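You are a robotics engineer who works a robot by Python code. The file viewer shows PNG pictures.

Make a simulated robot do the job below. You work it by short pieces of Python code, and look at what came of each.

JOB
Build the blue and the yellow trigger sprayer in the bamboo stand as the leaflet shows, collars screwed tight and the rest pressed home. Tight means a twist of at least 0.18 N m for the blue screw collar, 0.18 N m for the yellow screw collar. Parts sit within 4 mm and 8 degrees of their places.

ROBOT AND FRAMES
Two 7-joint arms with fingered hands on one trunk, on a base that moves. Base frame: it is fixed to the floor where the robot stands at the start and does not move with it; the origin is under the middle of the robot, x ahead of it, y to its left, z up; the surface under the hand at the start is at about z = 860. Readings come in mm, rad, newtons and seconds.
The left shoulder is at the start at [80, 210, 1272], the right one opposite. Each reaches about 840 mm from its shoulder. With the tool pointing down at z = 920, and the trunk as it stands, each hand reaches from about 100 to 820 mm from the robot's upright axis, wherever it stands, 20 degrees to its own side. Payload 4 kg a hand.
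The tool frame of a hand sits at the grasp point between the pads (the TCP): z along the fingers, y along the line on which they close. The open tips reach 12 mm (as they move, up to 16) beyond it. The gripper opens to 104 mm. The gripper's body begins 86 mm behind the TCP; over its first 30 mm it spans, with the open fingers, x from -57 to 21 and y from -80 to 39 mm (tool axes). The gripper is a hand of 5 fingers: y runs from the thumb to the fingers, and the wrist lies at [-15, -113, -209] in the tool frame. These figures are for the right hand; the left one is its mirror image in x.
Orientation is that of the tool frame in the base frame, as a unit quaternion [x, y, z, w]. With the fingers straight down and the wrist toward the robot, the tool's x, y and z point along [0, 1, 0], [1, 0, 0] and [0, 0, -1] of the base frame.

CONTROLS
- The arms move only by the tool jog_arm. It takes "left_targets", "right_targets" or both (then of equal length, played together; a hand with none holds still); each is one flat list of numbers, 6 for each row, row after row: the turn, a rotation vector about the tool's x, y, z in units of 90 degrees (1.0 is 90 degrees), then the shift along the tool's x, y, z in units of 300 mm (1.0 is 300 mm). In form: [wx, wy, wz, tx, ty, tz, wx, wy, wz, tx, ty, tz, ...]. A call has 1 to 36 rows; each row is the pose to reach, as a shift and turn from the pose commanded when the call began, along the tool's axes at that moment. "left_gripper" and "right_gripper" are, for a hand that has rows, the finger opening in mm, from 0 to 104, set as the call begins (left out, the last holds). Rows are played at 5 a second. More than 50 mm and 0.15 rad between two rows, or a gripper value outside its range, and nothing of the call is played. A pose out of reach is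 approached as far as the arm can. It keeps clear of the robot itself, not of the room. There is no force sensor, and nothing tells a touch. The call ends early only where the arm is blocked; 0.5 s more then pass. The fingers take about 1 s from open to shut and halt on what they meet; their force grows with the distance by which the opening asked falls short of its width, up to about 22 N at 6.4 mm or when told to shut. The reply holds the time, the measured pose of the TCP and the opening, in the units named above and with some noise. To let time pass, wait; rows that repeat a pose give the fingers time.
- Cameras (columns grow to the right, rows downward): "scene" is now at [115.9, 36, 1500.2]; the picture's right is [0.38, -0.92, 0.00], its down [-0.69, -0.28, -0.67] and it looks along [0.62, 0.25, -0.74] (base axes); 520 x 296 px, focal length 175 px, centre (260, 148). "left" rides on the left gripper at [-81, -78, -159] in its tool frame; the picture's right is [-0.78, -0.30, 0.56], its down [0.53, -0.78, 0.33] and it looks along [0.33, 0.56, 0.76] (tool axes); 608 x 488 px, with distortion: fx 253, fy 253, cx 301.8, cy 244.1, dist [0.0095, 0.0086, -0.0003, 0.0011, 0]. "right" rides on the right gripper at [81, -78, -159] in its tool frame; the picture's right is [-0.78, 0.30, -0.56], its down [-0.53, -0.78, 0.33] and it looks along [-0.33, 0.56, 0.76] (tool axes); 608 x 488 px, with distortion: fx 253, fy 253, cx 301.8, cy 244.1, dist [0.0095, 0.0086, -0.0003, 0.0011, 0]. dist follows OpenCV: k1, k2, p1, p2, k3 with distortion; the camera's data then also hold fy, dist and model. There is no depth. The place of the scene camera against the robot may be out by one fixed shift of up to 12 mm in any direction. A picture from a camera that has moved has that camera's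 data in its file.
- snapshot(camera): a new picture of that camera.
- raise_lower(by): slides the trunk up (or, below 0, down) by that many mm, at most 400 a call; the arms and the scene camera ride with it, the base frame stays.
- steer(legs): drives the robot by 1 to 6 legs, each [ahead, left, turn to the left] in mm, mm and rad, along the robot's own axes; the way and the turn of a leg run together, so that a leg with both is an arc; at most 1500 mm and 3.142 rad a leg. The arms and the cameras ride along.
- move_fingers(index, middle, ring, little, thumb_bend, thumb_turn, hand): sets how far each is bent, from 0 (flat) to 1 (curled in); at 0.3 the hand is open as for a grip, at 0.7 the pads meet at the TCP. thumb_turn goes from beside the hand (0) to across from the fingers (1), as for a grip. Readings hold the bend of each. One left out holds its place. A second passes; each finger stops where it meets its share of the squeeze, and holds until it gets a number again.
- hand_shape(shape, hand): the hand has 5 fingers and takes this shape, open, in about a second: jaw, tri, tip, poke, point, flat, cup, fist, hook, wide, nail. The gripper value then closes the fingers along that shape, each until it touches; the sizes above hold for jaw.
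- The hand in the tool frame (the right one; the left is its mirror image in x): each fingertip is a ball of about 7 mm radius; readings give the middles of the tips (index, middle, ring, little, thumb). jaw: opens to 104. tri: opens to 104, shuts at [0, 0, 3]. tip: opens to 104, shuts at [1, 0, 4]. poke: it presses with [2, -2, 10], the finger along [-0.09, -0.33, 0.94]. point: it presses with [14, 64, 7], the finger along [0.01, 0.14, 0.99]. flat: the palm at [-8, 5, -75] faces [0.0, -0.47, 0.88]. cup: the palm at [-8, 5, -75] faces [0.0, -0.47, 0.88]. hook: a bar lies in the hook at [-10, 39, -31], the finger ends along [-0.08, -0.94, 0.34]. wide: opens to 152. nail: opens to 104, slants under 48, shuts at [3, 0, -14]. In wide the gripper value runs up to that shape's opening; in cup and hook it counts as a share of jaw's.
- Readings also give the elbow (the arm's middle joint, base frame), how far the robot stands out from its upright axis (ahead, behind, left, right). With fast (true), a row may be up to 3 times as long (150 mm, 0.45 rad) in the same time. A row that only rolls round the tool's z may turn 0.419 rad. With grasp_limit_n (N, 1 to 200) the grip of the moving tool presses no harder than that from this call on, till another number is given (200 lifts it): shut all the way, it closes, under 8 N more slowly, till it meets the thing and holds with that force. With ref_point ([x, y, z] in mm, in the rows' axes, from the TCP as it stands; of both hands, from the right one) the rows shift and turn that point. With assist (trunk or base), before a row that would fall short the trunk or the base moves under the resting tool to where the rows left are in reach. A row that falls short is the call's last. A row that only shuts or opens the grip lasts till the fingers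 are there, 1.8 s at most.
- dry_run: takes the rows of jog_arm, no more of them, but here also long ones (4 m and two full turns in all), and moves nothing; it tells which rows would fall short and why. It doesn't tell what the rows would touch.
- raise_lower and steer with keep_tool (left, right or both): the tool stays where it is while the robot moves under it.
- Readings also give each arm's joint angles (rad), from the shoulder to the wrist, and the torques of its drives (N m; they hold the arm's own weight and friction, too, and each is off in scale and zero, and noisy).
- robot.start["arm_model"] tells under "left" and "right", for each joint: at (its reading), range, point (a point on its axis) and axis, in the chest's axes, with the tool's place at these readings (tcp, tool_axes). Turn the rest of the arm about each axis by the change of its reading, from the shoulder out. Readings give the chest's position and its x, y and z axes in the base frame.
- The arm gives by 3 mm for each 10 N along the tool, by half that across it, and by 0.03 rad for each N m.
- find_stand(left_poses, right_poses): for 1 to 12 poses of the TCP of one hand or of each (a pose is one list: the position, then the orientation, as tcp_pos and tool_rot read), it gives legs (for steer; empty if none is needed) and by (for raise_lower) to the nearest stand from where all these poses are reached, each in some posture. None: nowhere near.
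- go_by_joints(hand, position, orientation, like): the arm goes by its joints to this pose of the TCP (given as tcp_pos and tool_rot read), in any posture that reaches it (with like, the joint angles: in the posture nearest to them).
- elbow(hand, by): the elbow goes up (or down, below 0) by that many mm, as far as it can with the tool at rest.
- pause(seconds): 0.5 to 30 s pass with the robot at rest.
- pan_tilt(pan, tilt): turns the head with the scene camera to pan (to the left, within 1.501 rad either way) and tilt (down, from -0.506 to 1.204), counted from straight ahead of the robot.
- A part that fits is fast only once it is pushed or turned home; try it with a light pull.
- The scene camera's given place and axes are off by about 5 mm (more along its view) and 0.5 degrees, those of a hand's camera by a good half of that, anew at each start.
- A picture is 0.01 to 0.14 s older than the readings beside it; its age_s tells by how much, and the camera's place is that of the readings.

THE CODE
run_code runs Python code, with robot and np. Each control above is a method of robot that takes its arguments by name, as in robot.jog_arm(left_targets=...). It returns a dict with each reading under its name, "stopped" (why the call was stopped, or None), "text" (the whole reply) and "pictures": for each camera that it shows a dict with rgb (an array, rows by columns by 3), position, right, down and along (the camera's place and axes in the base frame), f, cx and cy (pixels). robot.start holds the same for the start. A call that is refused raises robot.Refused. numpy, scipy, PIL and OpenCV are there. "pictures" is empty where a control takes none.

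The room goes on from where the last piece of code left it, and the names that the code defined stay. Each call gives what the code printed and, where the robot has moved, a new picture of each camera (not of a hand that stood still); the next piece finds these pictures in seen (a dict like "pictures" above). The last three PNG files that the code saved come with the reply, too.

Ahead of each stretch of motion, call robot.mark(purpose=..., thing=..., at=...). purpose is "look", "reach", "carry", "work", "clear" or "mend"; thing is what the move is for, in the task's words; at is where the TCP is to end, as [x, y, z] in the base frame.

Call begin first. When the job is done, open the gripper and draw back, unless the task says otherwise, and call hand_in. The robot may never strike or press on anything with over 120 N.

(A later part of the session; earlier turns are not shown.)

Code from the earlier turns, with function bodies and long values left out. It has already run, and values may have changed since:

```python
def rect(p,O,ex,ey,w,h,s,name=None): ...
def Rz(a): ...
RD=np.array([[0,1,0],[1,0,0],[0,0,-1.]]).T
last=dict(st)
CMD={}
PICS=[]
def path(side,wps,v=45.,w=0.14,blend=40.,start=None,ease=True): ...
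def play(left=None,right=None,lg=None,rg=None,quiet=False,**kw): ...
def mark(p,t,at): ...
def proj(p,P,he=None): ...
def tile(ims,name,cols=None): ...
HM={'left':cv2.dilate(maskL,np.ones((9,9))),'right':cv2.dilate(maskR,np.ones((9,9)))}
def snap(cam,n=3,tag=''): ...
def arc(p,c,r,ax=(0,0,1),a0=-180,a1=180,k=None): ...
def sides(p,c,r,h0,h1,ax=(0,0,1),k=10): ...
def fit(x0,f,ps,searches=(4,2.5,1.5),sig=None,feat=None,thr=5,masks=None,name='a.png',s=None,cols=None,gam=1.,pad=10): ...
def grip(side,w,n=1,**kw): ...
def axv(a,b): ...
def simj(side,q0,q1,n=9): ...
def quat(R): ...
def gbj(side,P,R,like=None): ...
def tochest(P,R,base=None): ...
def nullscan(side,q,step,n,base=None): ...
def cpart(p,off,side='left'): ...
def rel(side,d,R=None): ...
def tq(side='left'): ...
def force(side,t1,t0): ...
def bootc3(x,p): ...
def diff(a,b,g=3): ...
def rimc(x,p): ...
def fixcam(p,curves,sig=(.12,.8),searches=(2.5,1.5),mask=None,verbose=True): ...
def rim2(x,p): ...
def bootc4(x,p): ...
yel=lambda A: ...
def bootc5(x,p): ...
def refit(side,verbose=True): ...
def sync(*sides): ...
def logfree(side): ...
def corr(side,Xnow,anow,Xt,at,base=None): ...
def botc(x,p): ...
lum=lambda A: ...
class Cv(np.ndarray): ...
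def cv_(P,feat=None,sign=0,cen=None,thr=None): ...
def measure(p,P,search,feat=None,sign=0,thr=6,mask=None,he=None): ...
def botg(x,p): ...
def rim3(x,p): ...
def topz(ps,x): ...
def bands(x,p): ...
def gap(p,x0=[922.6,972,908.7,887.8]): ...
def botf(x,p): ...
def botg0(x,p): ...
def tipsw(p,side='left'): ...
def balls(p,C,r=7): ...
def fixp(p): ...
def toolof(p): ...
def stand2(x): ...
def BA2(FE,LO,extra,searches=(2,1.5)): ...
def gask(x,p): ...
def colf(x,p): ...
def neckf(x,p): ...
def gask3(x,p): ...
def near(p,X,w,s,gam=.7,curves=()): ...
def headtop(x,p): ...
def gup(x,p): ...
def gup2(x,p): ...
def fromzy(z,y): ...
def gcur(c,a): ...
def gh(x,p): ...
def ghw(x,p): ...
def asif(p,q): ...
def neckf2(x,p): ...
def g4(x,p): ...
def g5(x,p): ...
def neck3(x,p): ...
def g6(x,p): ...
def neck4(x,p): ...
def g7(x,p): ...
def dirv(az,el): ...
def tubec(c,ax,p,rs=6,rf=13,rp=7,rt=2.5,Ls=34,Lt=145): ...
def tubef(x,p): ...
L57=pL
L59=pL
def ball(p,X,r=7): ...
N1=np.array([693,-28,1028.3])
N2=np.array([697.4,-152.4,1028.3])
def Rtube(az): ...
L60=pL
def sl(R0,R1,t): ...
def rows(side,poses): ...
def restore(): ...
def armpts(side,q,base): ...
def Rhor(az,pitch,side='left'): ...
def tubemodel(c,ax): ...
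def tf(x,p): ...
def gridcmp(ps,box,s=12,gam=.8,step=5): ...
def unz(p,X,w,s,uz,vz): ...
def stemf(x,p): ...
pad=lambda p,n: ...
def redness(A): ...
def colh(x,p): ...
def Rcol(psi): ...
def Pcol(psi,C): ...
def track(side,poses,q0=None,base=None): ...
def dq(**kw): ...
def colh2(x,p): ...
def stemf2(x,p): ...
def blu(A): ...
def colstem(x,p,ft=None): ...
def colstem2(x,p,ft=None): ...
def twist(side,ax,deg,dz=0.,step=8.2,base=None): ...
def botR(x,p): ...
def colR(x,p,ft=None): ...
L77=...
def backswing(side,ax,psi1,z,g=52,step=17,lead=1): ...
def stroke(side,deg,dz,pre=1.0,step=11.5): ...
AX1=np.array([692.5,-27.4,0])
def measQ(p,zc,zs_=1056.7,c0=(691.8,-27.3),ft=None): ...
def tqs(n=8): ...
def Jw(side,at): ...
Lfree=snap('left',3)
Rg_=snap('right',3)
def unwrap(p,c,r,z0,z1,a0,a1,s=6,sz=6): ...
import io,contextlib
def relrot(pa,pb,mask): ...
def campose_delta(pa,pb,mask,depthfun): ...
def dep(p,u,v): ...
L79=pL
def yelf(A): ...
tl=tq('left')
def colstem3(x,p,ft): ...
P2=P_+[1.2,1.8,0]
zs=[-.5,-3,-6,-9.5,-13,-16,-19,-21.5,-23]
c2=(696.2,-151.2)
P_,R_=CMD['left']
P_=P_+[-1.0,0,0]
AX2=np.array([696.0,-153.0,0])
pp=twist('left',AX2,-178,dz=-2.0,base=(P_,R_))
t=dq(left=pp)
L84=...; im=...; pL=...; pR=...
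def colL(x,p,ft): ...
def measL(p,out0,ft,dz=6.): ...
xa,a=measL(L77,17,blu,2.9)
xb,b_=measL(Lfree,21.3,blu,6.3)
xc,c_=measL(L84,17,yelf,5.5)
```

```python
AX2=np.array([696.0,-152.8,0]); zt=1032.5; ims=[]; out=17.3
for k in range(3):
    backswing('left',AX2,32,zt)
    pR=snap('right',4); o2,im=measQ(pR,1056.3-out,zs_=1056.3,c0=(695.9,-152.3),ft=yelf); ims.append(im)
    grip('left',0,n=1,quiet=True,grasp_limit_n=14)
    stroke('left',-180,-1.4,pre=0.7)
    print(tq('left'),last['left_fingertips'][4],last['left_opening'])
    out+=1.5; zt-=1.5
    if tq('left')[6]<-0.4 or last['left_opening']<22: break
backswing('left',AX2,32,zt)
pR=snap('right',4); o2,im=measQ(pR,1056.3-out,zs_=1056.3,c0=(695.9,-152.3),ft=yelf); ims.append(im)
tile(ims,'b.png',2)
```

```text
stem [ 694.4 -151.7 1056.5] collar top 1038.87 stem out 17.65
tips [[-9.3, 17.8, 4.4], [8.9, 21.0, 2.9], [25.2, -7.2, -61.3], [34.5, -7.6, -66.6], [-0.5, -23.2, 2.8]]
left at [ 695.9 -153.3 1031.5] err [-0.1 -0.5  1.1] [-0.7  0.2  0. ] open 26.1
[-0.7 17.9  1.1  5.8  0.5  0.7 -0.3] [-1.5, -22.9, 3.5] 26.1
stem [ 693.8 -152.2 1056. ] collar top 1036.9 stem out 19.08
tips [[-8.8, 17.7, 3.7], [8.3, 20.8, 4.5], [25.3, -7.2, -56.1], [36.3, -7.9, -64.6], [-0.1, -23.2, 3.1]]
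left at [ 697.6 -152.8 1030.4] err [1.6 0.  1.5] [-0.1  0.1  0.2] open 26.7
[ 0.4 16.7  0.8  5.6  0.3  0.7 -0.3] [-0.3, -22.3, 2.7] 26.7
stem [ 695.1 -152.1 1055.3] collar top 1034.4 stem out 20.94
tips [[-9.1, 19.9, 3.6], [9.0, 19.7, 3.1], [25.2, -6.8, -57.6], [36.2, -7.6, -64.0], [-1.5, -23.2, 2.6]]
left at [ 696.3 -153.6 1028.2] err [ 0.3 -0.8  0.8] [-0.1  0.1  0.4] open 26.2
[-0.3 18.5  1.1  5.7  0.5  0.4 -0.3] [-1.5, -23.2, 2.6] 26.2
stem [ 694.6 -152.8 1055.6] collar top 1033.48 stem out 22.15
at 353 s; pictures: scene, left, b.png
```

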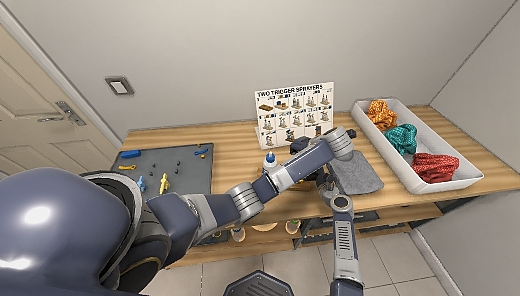

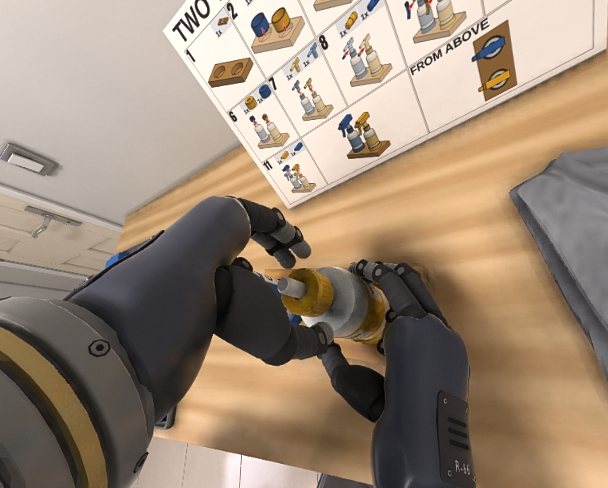

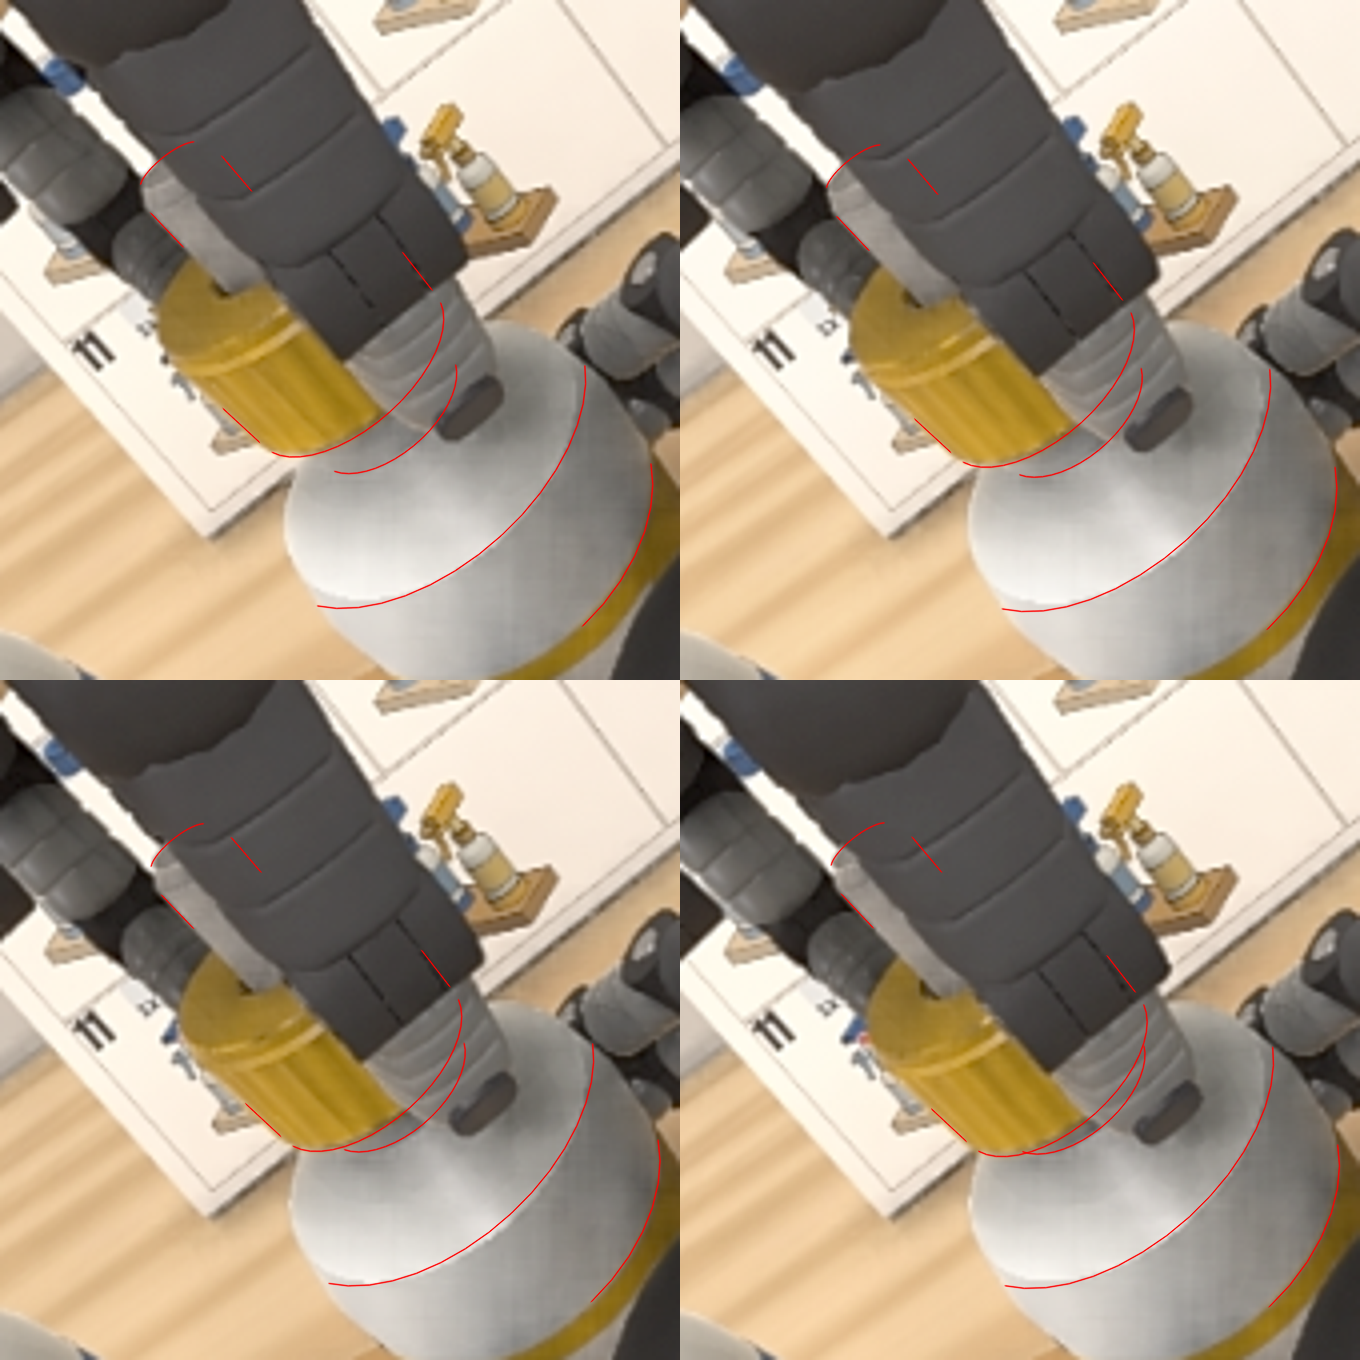

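```python
Rref=snap('right',6); Tref=tq('right')
mR=np.zeros((488,608),bool); mR[0:200,415:608]=1; mR[20:170,330:415]=1; mR[400:488,0:100]=1; mR[430:480,150:260]=1; mR[200:290,520:608]=1
def gauge():
    p=snap('right',5); v,sd,n,m=campose_delta(Rref,p,mR,dep)
    return p,v
grip('left',0,n=1,quiet=True,grasp_limit_n=15)
p,v=gauge(); print('grip',np.round(v,2).tolist())
tot=0; GP=[p]
for d in (90,30,30,25):
    stroke('left',-d,-d/180*1.2,pre=0.5 if tot==0 else 0,step=10); tot+=d
    p,v=gauge(); GP.append(p)
    print(tot,'right gives',np.round(v,2).tolist(),'j7',tq('left')[6],'thumb',last['left_fingertips'][4],'open',last['left_opening'])
    if v[2]<-0.3 or last['left_opening']<23.5: break
tile([near(p,np.r_[N2[:2],1000],80,4,gam=.8) for p in GP],'b.png',3)
```

```text
tips [[-9.2, 17.7, 3.9], [8.8, 18.5, 4.0], [25.0, -5.5, -58.3], [36.1, -8.3, -63.7], [-0.9, -22.4, 2.8]]
grip [0.02, -0.07, 0.02, -0.44, -0.03, 0.06]
left at [ 696.2 -152.  1025.8] err [ 0.2  0.8 -1.1] [-0.1 -0.  -0.1] open 27.3
90 right gives [0.02, 0.03, 0.02, 0.23, -0.0, -0.2] j7 -0.16 thumb [-0.9, -22.4, 2.8] open 27.3
left at [ 696.2 -153.1 1026.4] err [ 0.2 -0.3 -0.3] [-0.1 -0.  -0.1] open 27.3
120 right gives [0.01, 0.08, -0.09, 1.1, -0.07, -0.41] j7 -0.27 thumb [-0.9, -22.4, 2.8] open 27.3
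left at [ 696.5 -152.6 1026.3] err [ 0.5  0.2 -0.2] [0.1 0.1 0.1] open 27.3
150 right gives [0.07, 0.13, -0.1, 0.85, -0.23, -0.2] j7 -0.31 thumb [-0.9, -22.4, 2.8] open 27.3
left at [ 697.2 -152.2 1027.2] err [1.2 0.6 0.9] [-0.4  0.1  0.3] open 27.2
175 right gives [0.09, 0.08, -0.32, 1.16, -0.37, -0.42] j7 -0.29 thumb [-3.0, -23.0, 2.8] open 27.2
at 360 s; pictures: scene, left, b.png
```

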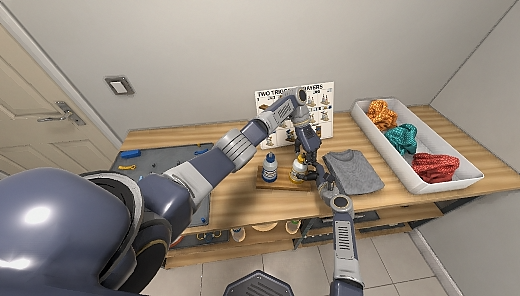

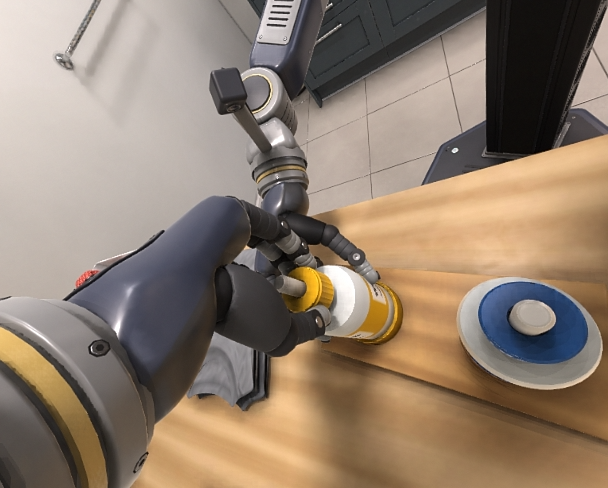

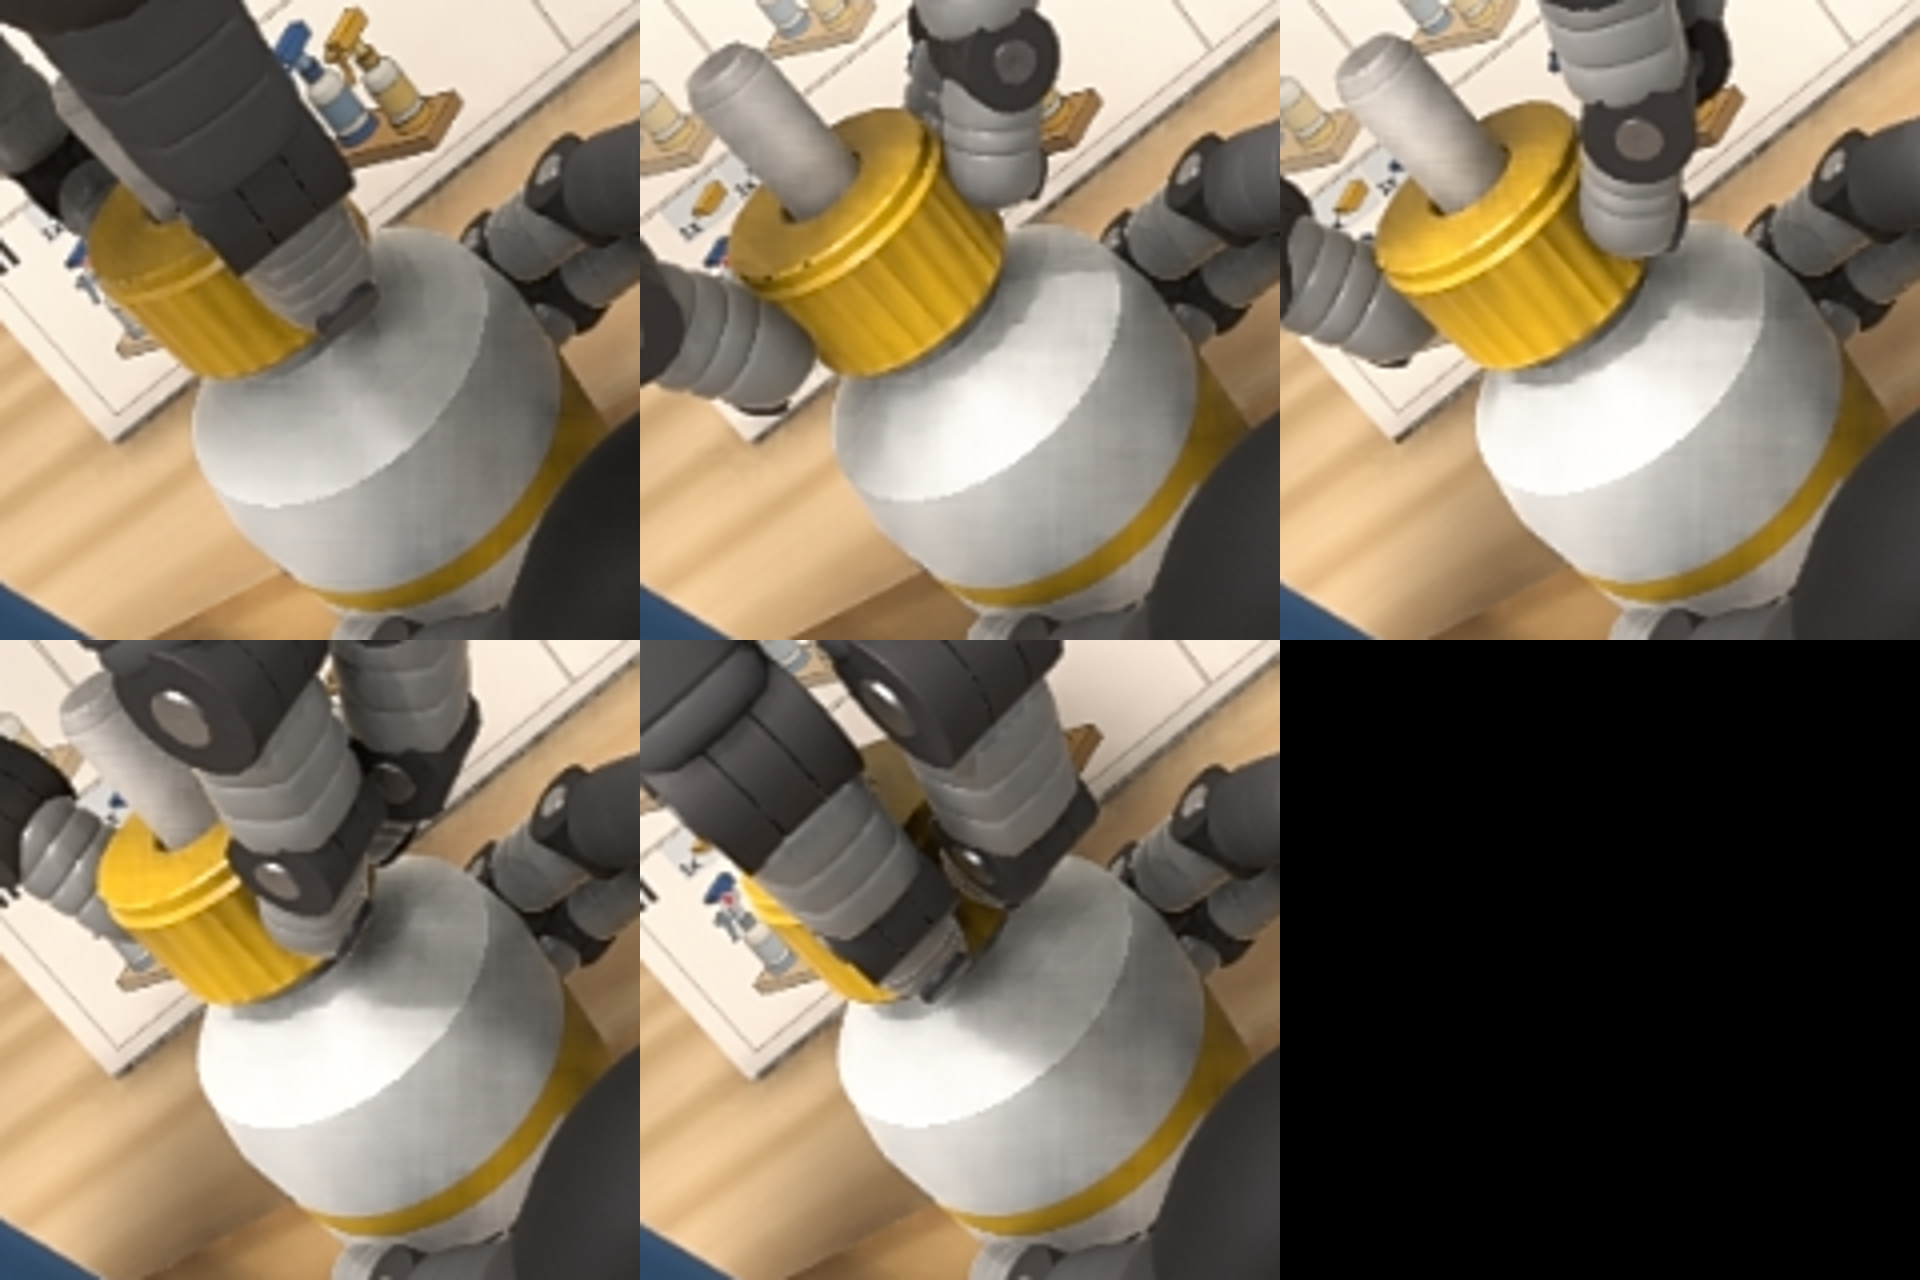

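```python
backswing('left',AX2,-25,1026.5)
p,v=gauge(); print('open',np.round(v,2).tolist()); Rref=snap('right',6); Tref=tq('right')
grip('left',0,n=1,quiet=True,grasp_limit_n=18)
p,v=gauge(); print('grip',np.round(v,2).tolist())
tot=0; GP=[p]
for d in (20,12,12,12,12):
    stroke('left',-d,0,pre=0,step=7); tot+=d
    p,v=gauge(); GP.append(p)
    print(tot,'right gives',np.round(v,2).tolist(),'j7',tq('left')[6],'thumb',last['left_fingertips'][4],'open',last['left_opening'])
    if v[2]<-0.55 or last['left_opening']<23.0: break
tile([near(p,np.r_[N2[:2],1015],55,6,gam=.8) for p in GP],'b.png',3)
```

```text
open [0.0, 0.01, 0.03, -0.03, -0.03, -0.1]
tips [[-9.3, 17.2, 3.7], [9.5, 18.6, 4.3], [26.1, -6.9, -56.7], [36.8, -7.8, -64.6], [0.1, -25.4, 2.7]]
grip [-0.01, -0.06, 0.01, -0.19, 0.08, -0.16]
left at [ 696.  -151.5 1025.7] err [ 0.   1.3 -0.8] [0.1 0.  0.2] open 26.3
20 right gives [0.02, -0.15, -0.29, -0.52, 0.21, 0.08] j7 -0.28 thumb [-3.6, -24.0, 3.0] open 26.3
left at [ 696.  -153.  1026.5] err [ 0.  -0.2  0. ] [0.1 0.  0.8] open 25.0
32 right gives [-0.03, -0.18, -0.43, -0.62, 0.27, -0.12] j7 -0.25 thumb [1.1, -23.8, 3.1] open 25.0
left at [ 697.1 -153.4 1026. ] err [ 1.1 -0.6 -0.5] [-0.   0.1  0.7] open 24.9
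44 right gives [-0.07, -0.23, -0.59, -1.18, 0.4, 0.1] j7 -0.34 thumb [-0.7, -23.8, 3.6] open 24.9
at 369 s; pictures: scene, left, b.png
```

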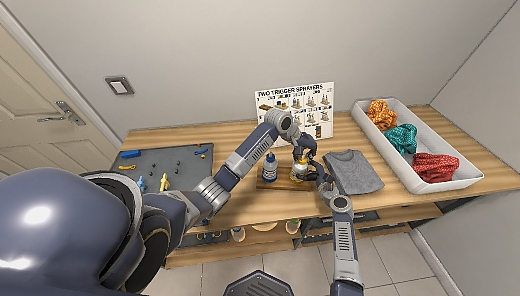

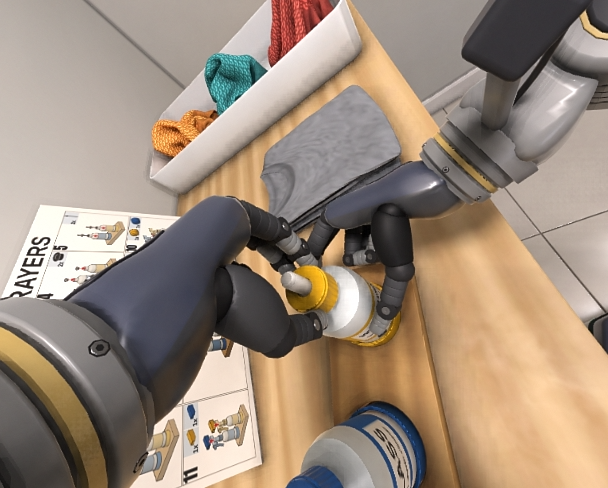

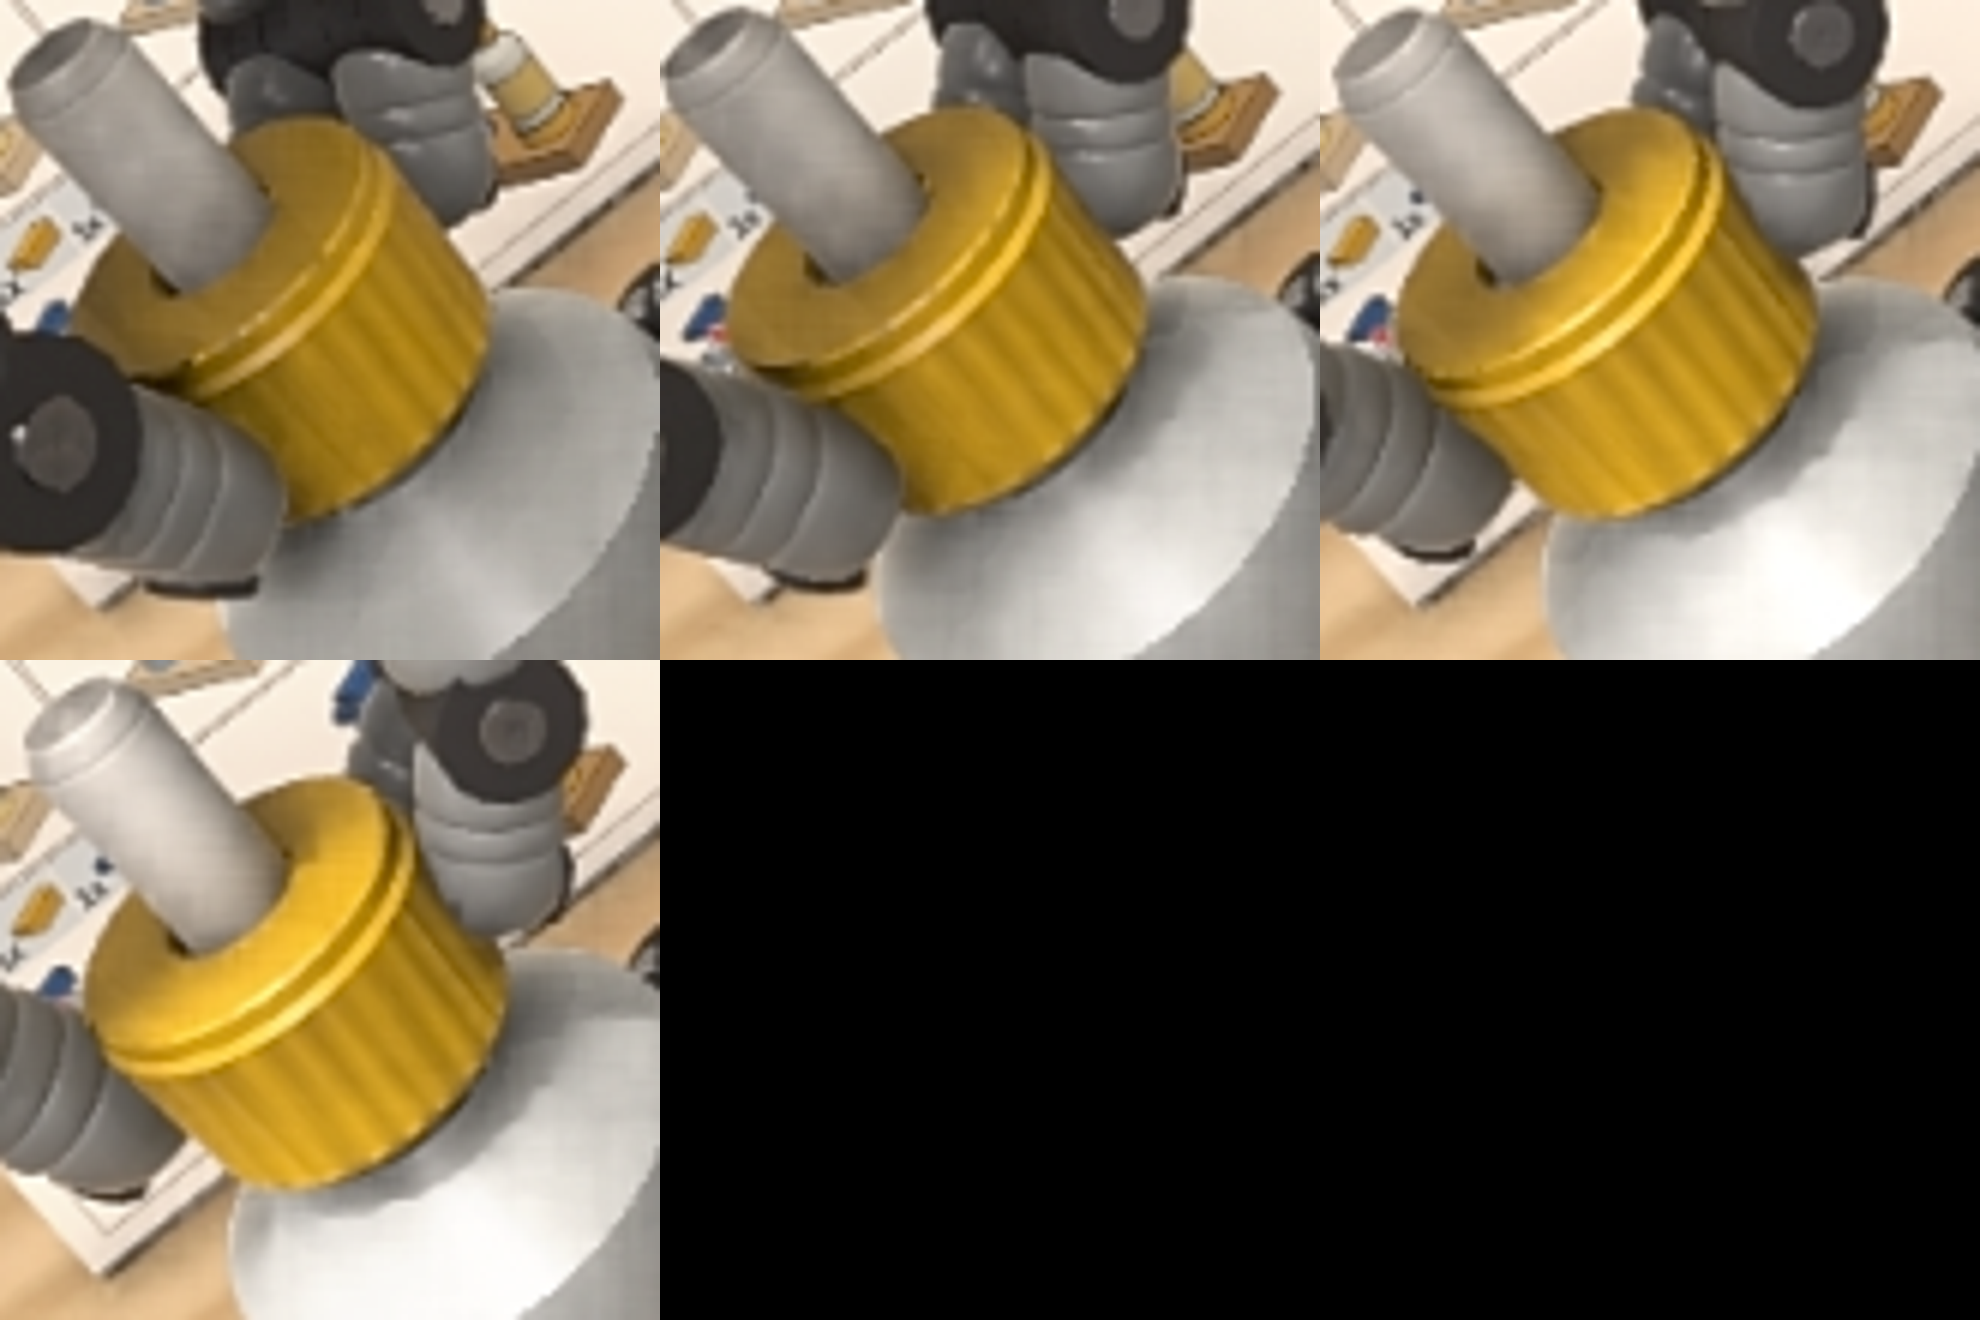

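```python
mRb=np.zeros((488,608),bool); mRb[0:170,420:608]=1; mRb[10:90,300:420]=1; mRb[60:200,300:335]=1; mRb[400:488,0:100]=1; mRb[410:440,320:370]=1
i0=Rg_['id']
for p in PICS[i0+1:i0+22]:
    if p['cam']=='right': print(p['id'],np.round(campose_delta(Rg_,p,mRb,dep)[0],2).tolist())
HB=np.array([588.2,527.6,900]); HY=np.array([611.5,428,900])
ims=[near(p,HY+[-15,0,-5],85,4,gam=.9) for p in (L57,L59,L60)]+[near(p,HB+[-15,0,-5],85,4,gam=.9) for p in (L57,L60)]+[near(L79,HY+[-15,0,-5],85,4,gam=.9)]
tile(ims,'a.png',3)
# which stored pictures see the heads, and from where
for p in PICS:
    if p['cam']=='scene': continue
    o=[]
    for X in (HY,HB):
        d=X-p['position']; q=proj(p,X)[0]
        if d@p['along']>0 and 20<q[0]<590 and 20<q[1]<470 and np.linalg.norm(d)<400 and HM[p['cam']][int(q[1]),int(q[0])]==0:
            o.append((int(np.linalg.norm(d)),int(np.degrees(np.arctan2(-d[1],-d[0]))),int(np.degrees(np.arcsin(-d[2]/np.linalg.norm(d))))))
        else: o.append(None)
    if any(o): print(p['id'],p['cam'],o)
```

```text
167 [-0.06, -0.06, -0.38, 0.01, 1.12, -0.53]
169 [0.09, -0.25, 0.1, 3.21, -0.12, 0.04]
171 [0.09, -0.03, 0.04, -0.04, 0.26, 0.45]
174 [0.06, -0.01, 0.02, 0.16, 0.19, 0.17]
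175 [0.03, -0.03, -0.17, -0.06, 0.41, -0.09]
176 [-0.01, -0.14, -0.43, -0.5, 1.18, -0.05]
177 [-0.07, -0.18, -0.39, -0.76, 1.42, -0.07]
179 [-0.08, -0.18, -0.39, -0.75, 1.43, -0.08]
181 [0.07, -0.02, -0.0, 0.3, 0.28, 0.01]
183 [1.33, -2.96, 1.34, 1.24, -0.78, -0.13]
185 [1.66, -1.28, -1.04, -2.01, -0.88, -0.64]
187 [-3.34, 2.07, 1.48, -3.84, 2.48, 1.38]
14 left [(383, -80, 60), None]
39 left [None, (340, -147, 65)]
40 left [None, (306, -147, 62)]
58 left [None, (312, 146, 80)]
79 left [None, (171, -142, 70)]
84 left [(263, -97, 46), None]
85 left [None, (294, -89, 18)]
86 left [None, (294, -89, 18)]
87 left [None, (305, -89, 22)]
88 left [None, (304, -89, 22)]
113 left [None, (295, -78, 18)]
116 left [(183, -79, 22), (280, -78, 14)]
117 left [(182, -78, 22), (279, -77, 14)]
118 left [(205, -78, 34), (295, -77, 23)]
182 left [(274, -78, 39), None]
184 left [(254, -79, 33), None]
at 369 s; pictures: none, as the robot has not moved
```

View /workdir/runs/start0/a.png

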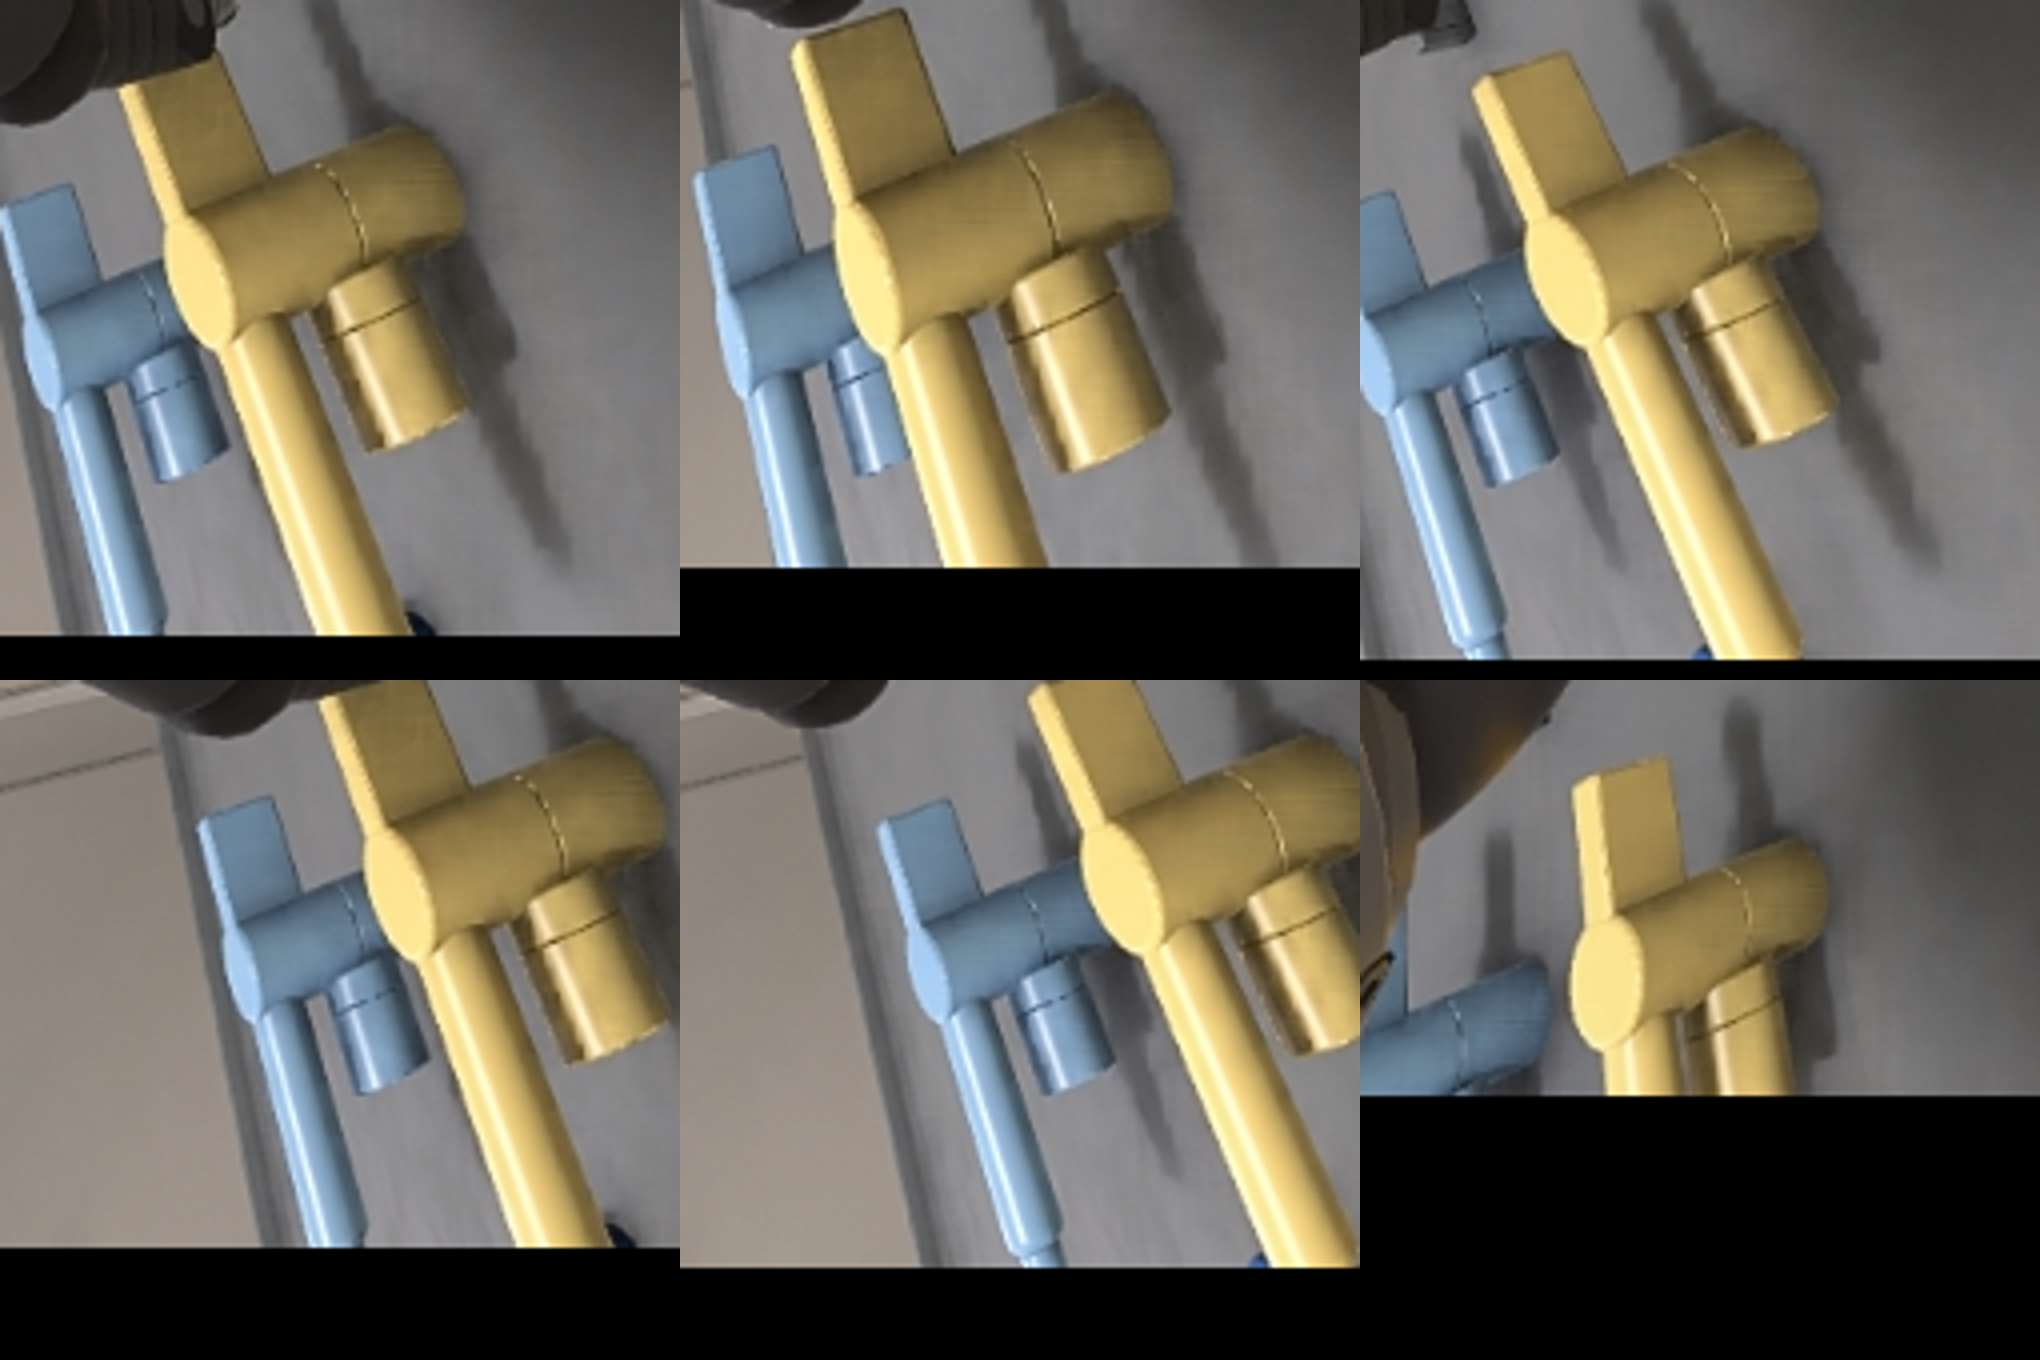

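```python
def sideview(p,H,az=193,x0=-50,x1=85,z0=860,z1=930,s=7,grid=10):
    e=dirv(az,0); O=np.r_[H[:2],z1]+e*x0
    im=rect(p,O,e,np.array([0,0,-1.]),x1-x0,z1-z0,s).copy()
    for x in range(int(np.ceil(x0/grid))*grid,x1,grid): im[::4,int((x-x0)*s)]=(255,0,0) if x else (0,0,255)
    for z in range(int(np.ceil(z0/grid))*grid+grid,z1+1,grid): im[min(int((z1-z)*s),im.shape[0]-1),::4]=(255,0,0) if z!=900 else (0,0,255)
    return im
tile([sideview(PICS[117],HY),sideview(PICS[84],HY),sideview(PICS[118],HB),sideview(PICS[87],HB),sideview(PICS[85],HB),sideview(PICS[79],HB)],'a.png',2)
```

```text
at 369 s; pictures: a.png
```

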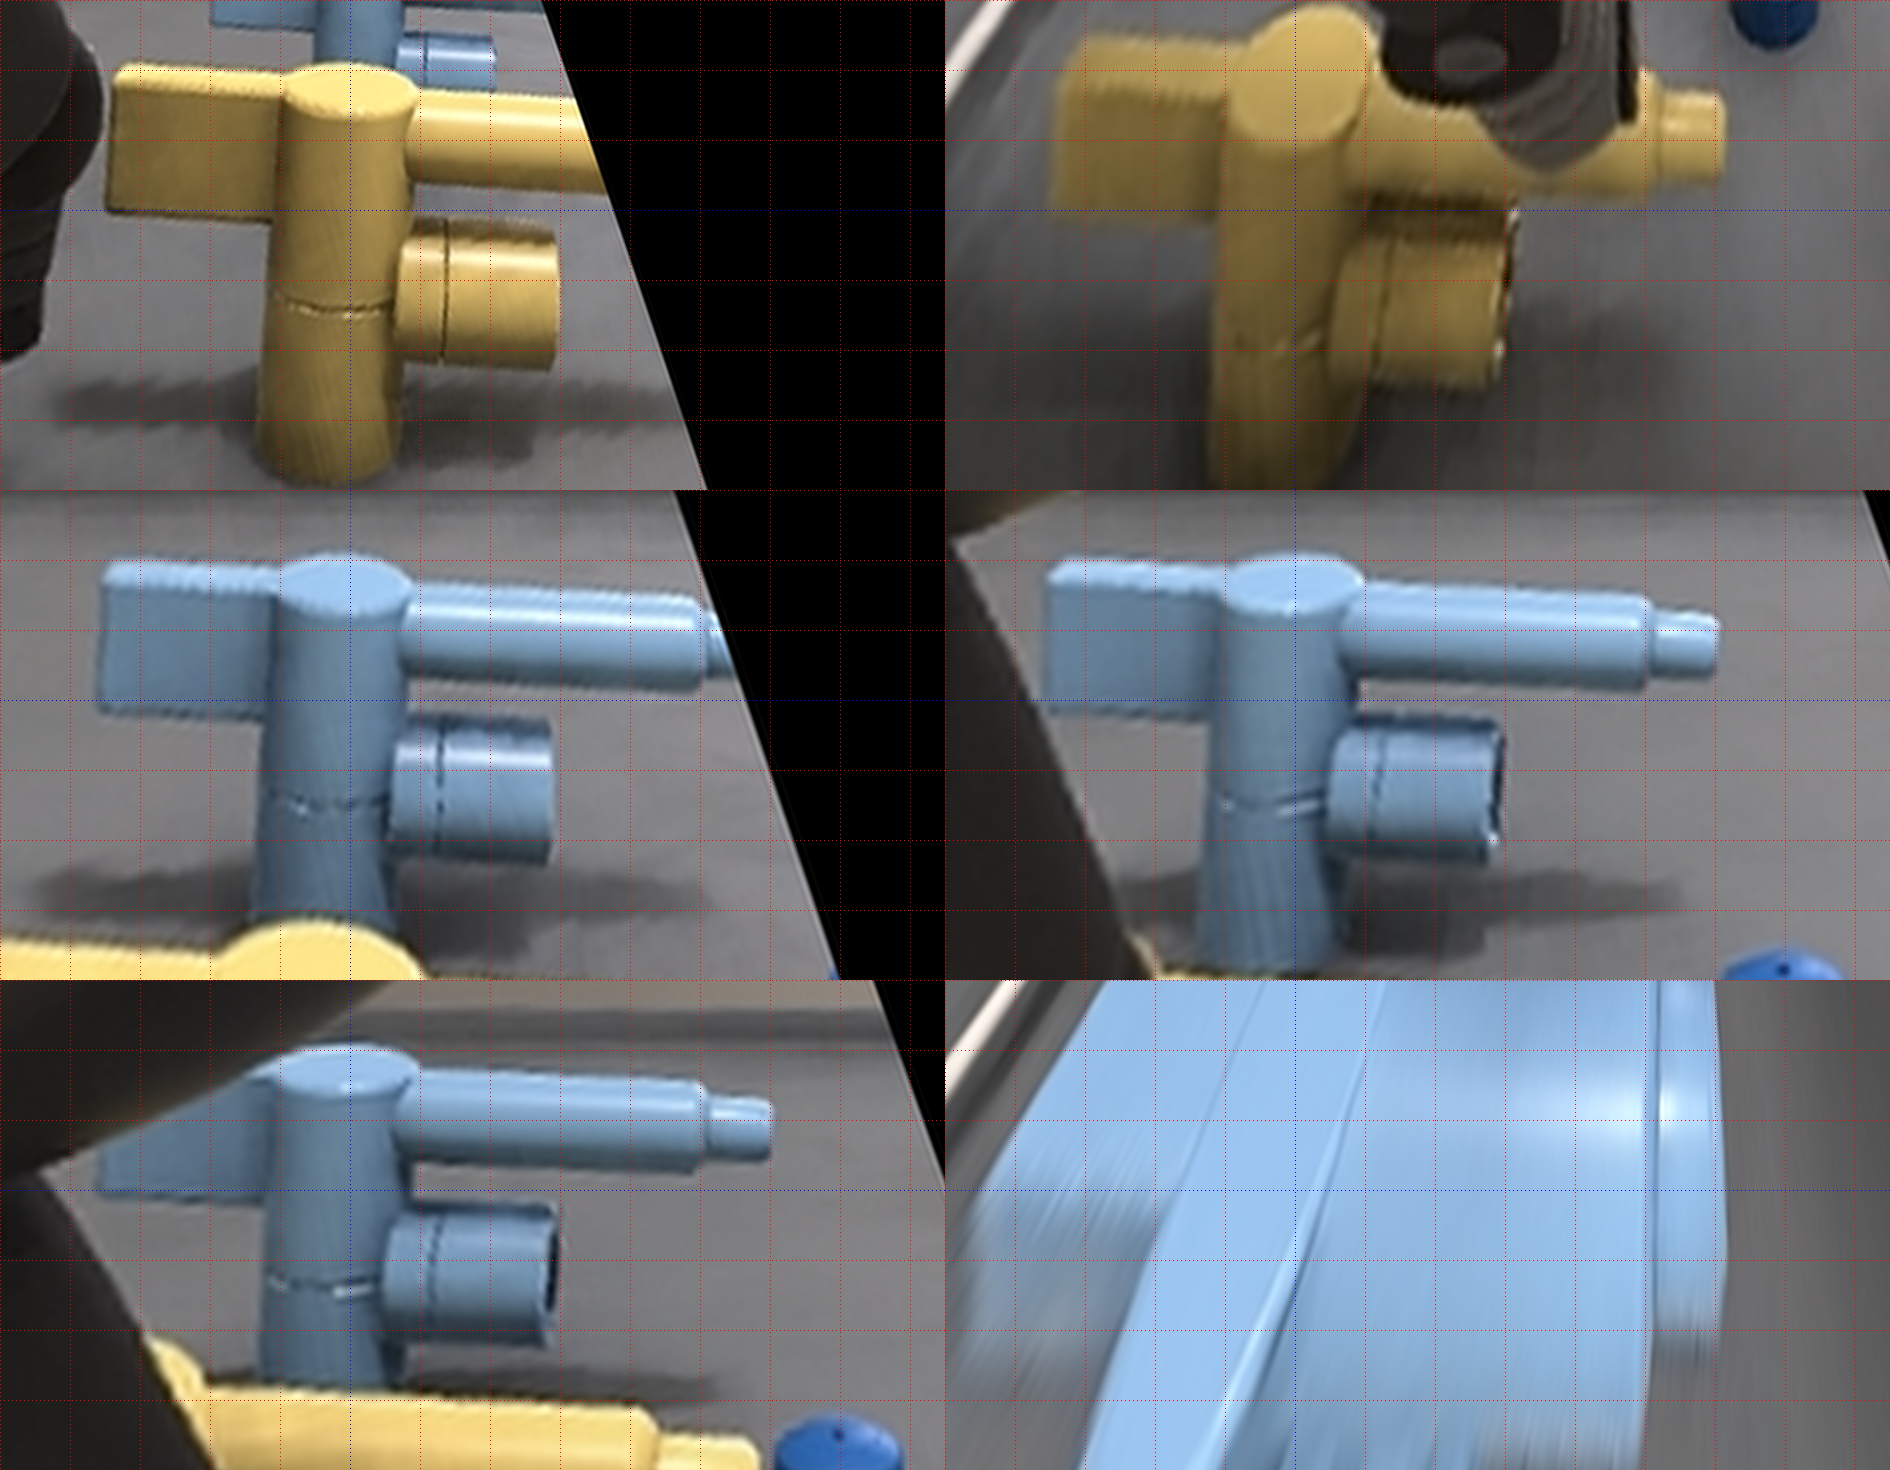

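```python
PR,RR=CMD['right']; PL,RL=CMD['left']
Rh1=Rhor(30,25,'right'); Ph1=np.r_[N1[:2]+[.2,.2],956]-Rh1@np.array([0,0,2.0])
Rt1=Rz(-15)@RD
pl=[(PL,RL)]*2+path('left',[(PL+[0,0,56],RL,25),(np.r_[AX1[:2],1084],Rt1,30),(np.r_[AX1[:2],1026.5],Rt1,16)],blend=12)
back=-dirv(48,0)
pr=[(PR,RR)]*2+path('right',[(PR+back*85+[0,0,12],RR,25),(np.array([588,-140,978.]),sl(RR,Rh1,.4)),(Ph1+[-92,-8,12],Rh1),(Ph1,Rh1,22)],blend=25,v=36)
n=max(len(pl),len(pr)); t=dq(left=pad(pl,n),right=pad(pr,n)); print(len(pl),len(pr),t)
if t.startswith('every'):
    mark('mend','blue screw collar',pl[-1][0])
    play(left=pl,right=pr,lg=54,rg=96)
    logfree('left');logfree('right')
    pL=snap('left',3); pR=snap('right',3)
    print(last['right_joint angles'],last['left_joint angles'])
```

```text
16 17 every row is in reach
left at [ 692.9  -28.9 1026.4] err [ 0.4 -1.5 -0.1] [-0.1 -0.2  0.1] open 53.3
right at [691.6 -29.8 956.9] err [-0.  -1.1  0.1] [-0.  -0.1  0.1] open 95.7
[-0.37, 0.424, -0.883, 1.082, -0.96, -0.986, 2.883] [0.262, 0.398, -0.49, 1.754, 0.012, -1.478, 0.291]
at 375 s; pictures: scene, right, left
```

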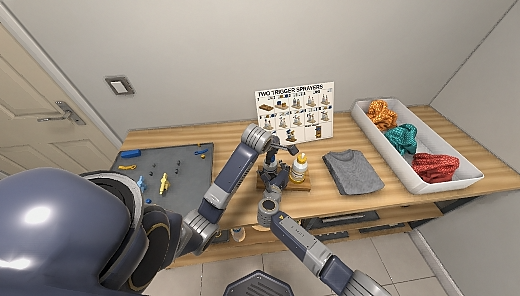

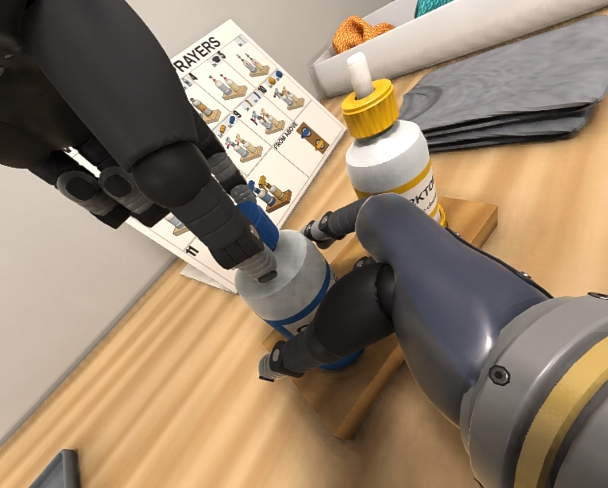

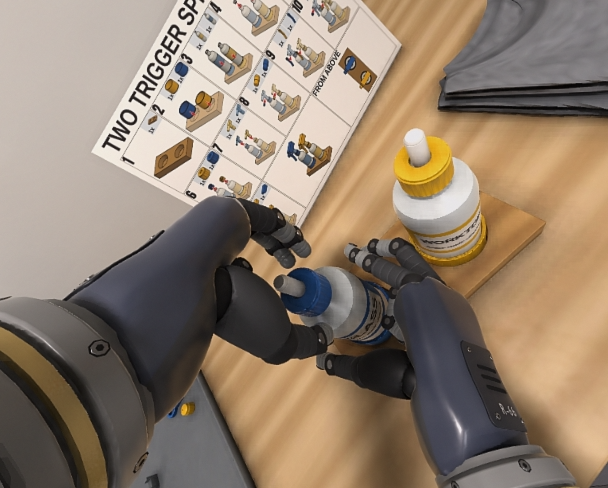

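```python
PR,RR=CMD['right']; PL,RL=CMD['left']
play(left=[(PL+[0,.6,0],RL)]*2,right=[(PR+[0,.6,0],RR)]*2,lg=42,rg=68,grasp_limit_n=200,quiet=True)
play(left=[CMD['left']]*2,right=[CMD['right']]*2,lg=0,rg=0,grasp_limit_n=19)
print(last['left_fingertips'],last['right_fingertips'])
Rref=snap('right',6); mR=mRb
tot=0; GP=[Rref]
for d in (28,12,10,10):
    stroke('left',-d,0,pre=0,step=7); tot+=d
    p,v=gauge(); GP.append(p)
    print(tot,'right gives',np.round(v,2).tolist(),'j7',tq('left')[6],'thumb',last['left_fingertips'][4],'open',last['left_opening'])
    if v[2]<-0.55 or last['left_opening']<23.0: break
tile([near(p,np.r_[N1[:2],1015],55,6,gam=.7) for p in GP],'b.png',3)
```

```text
left at [ 692.8  -28.4 1026.3] err [ 0.2 -1.5 -0.2] [-0.1 -0.2  0.1] open 27.4
right at [691.4 -28.3 957. ] err [-0.2 -0.1  0.2] [ 0. -0. -0.] open 54.2
[[-9.7, 19.6, 3.9], [9.9, 20.7, 3.7], [24.3, -7.2, -58.8], [36.1, -7.9, -65.5], [-1.3, -22.6, 2.2]] [[7.9, 33.9, 4.0], [-9.3, 33.8, 4.2], [-25.4, -6.9, -58.9], [-36.4, -6.8, -66.1], [0.8, -36.2, 3.2]]
left at [ 693.2  -27.3 1026.3] err [ 0.6 -0.4 -0.2] [-0.2 -0.1  0.8] open 24.9
28 right gives [-0.13, -0.04, -0.71, 0.01, 0.34, -0.21] j7 -0.33 thumb [-8.3, -20.1, 2.8] open 24.9
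at 380 s; pictures: scene, right, left, b.png
```

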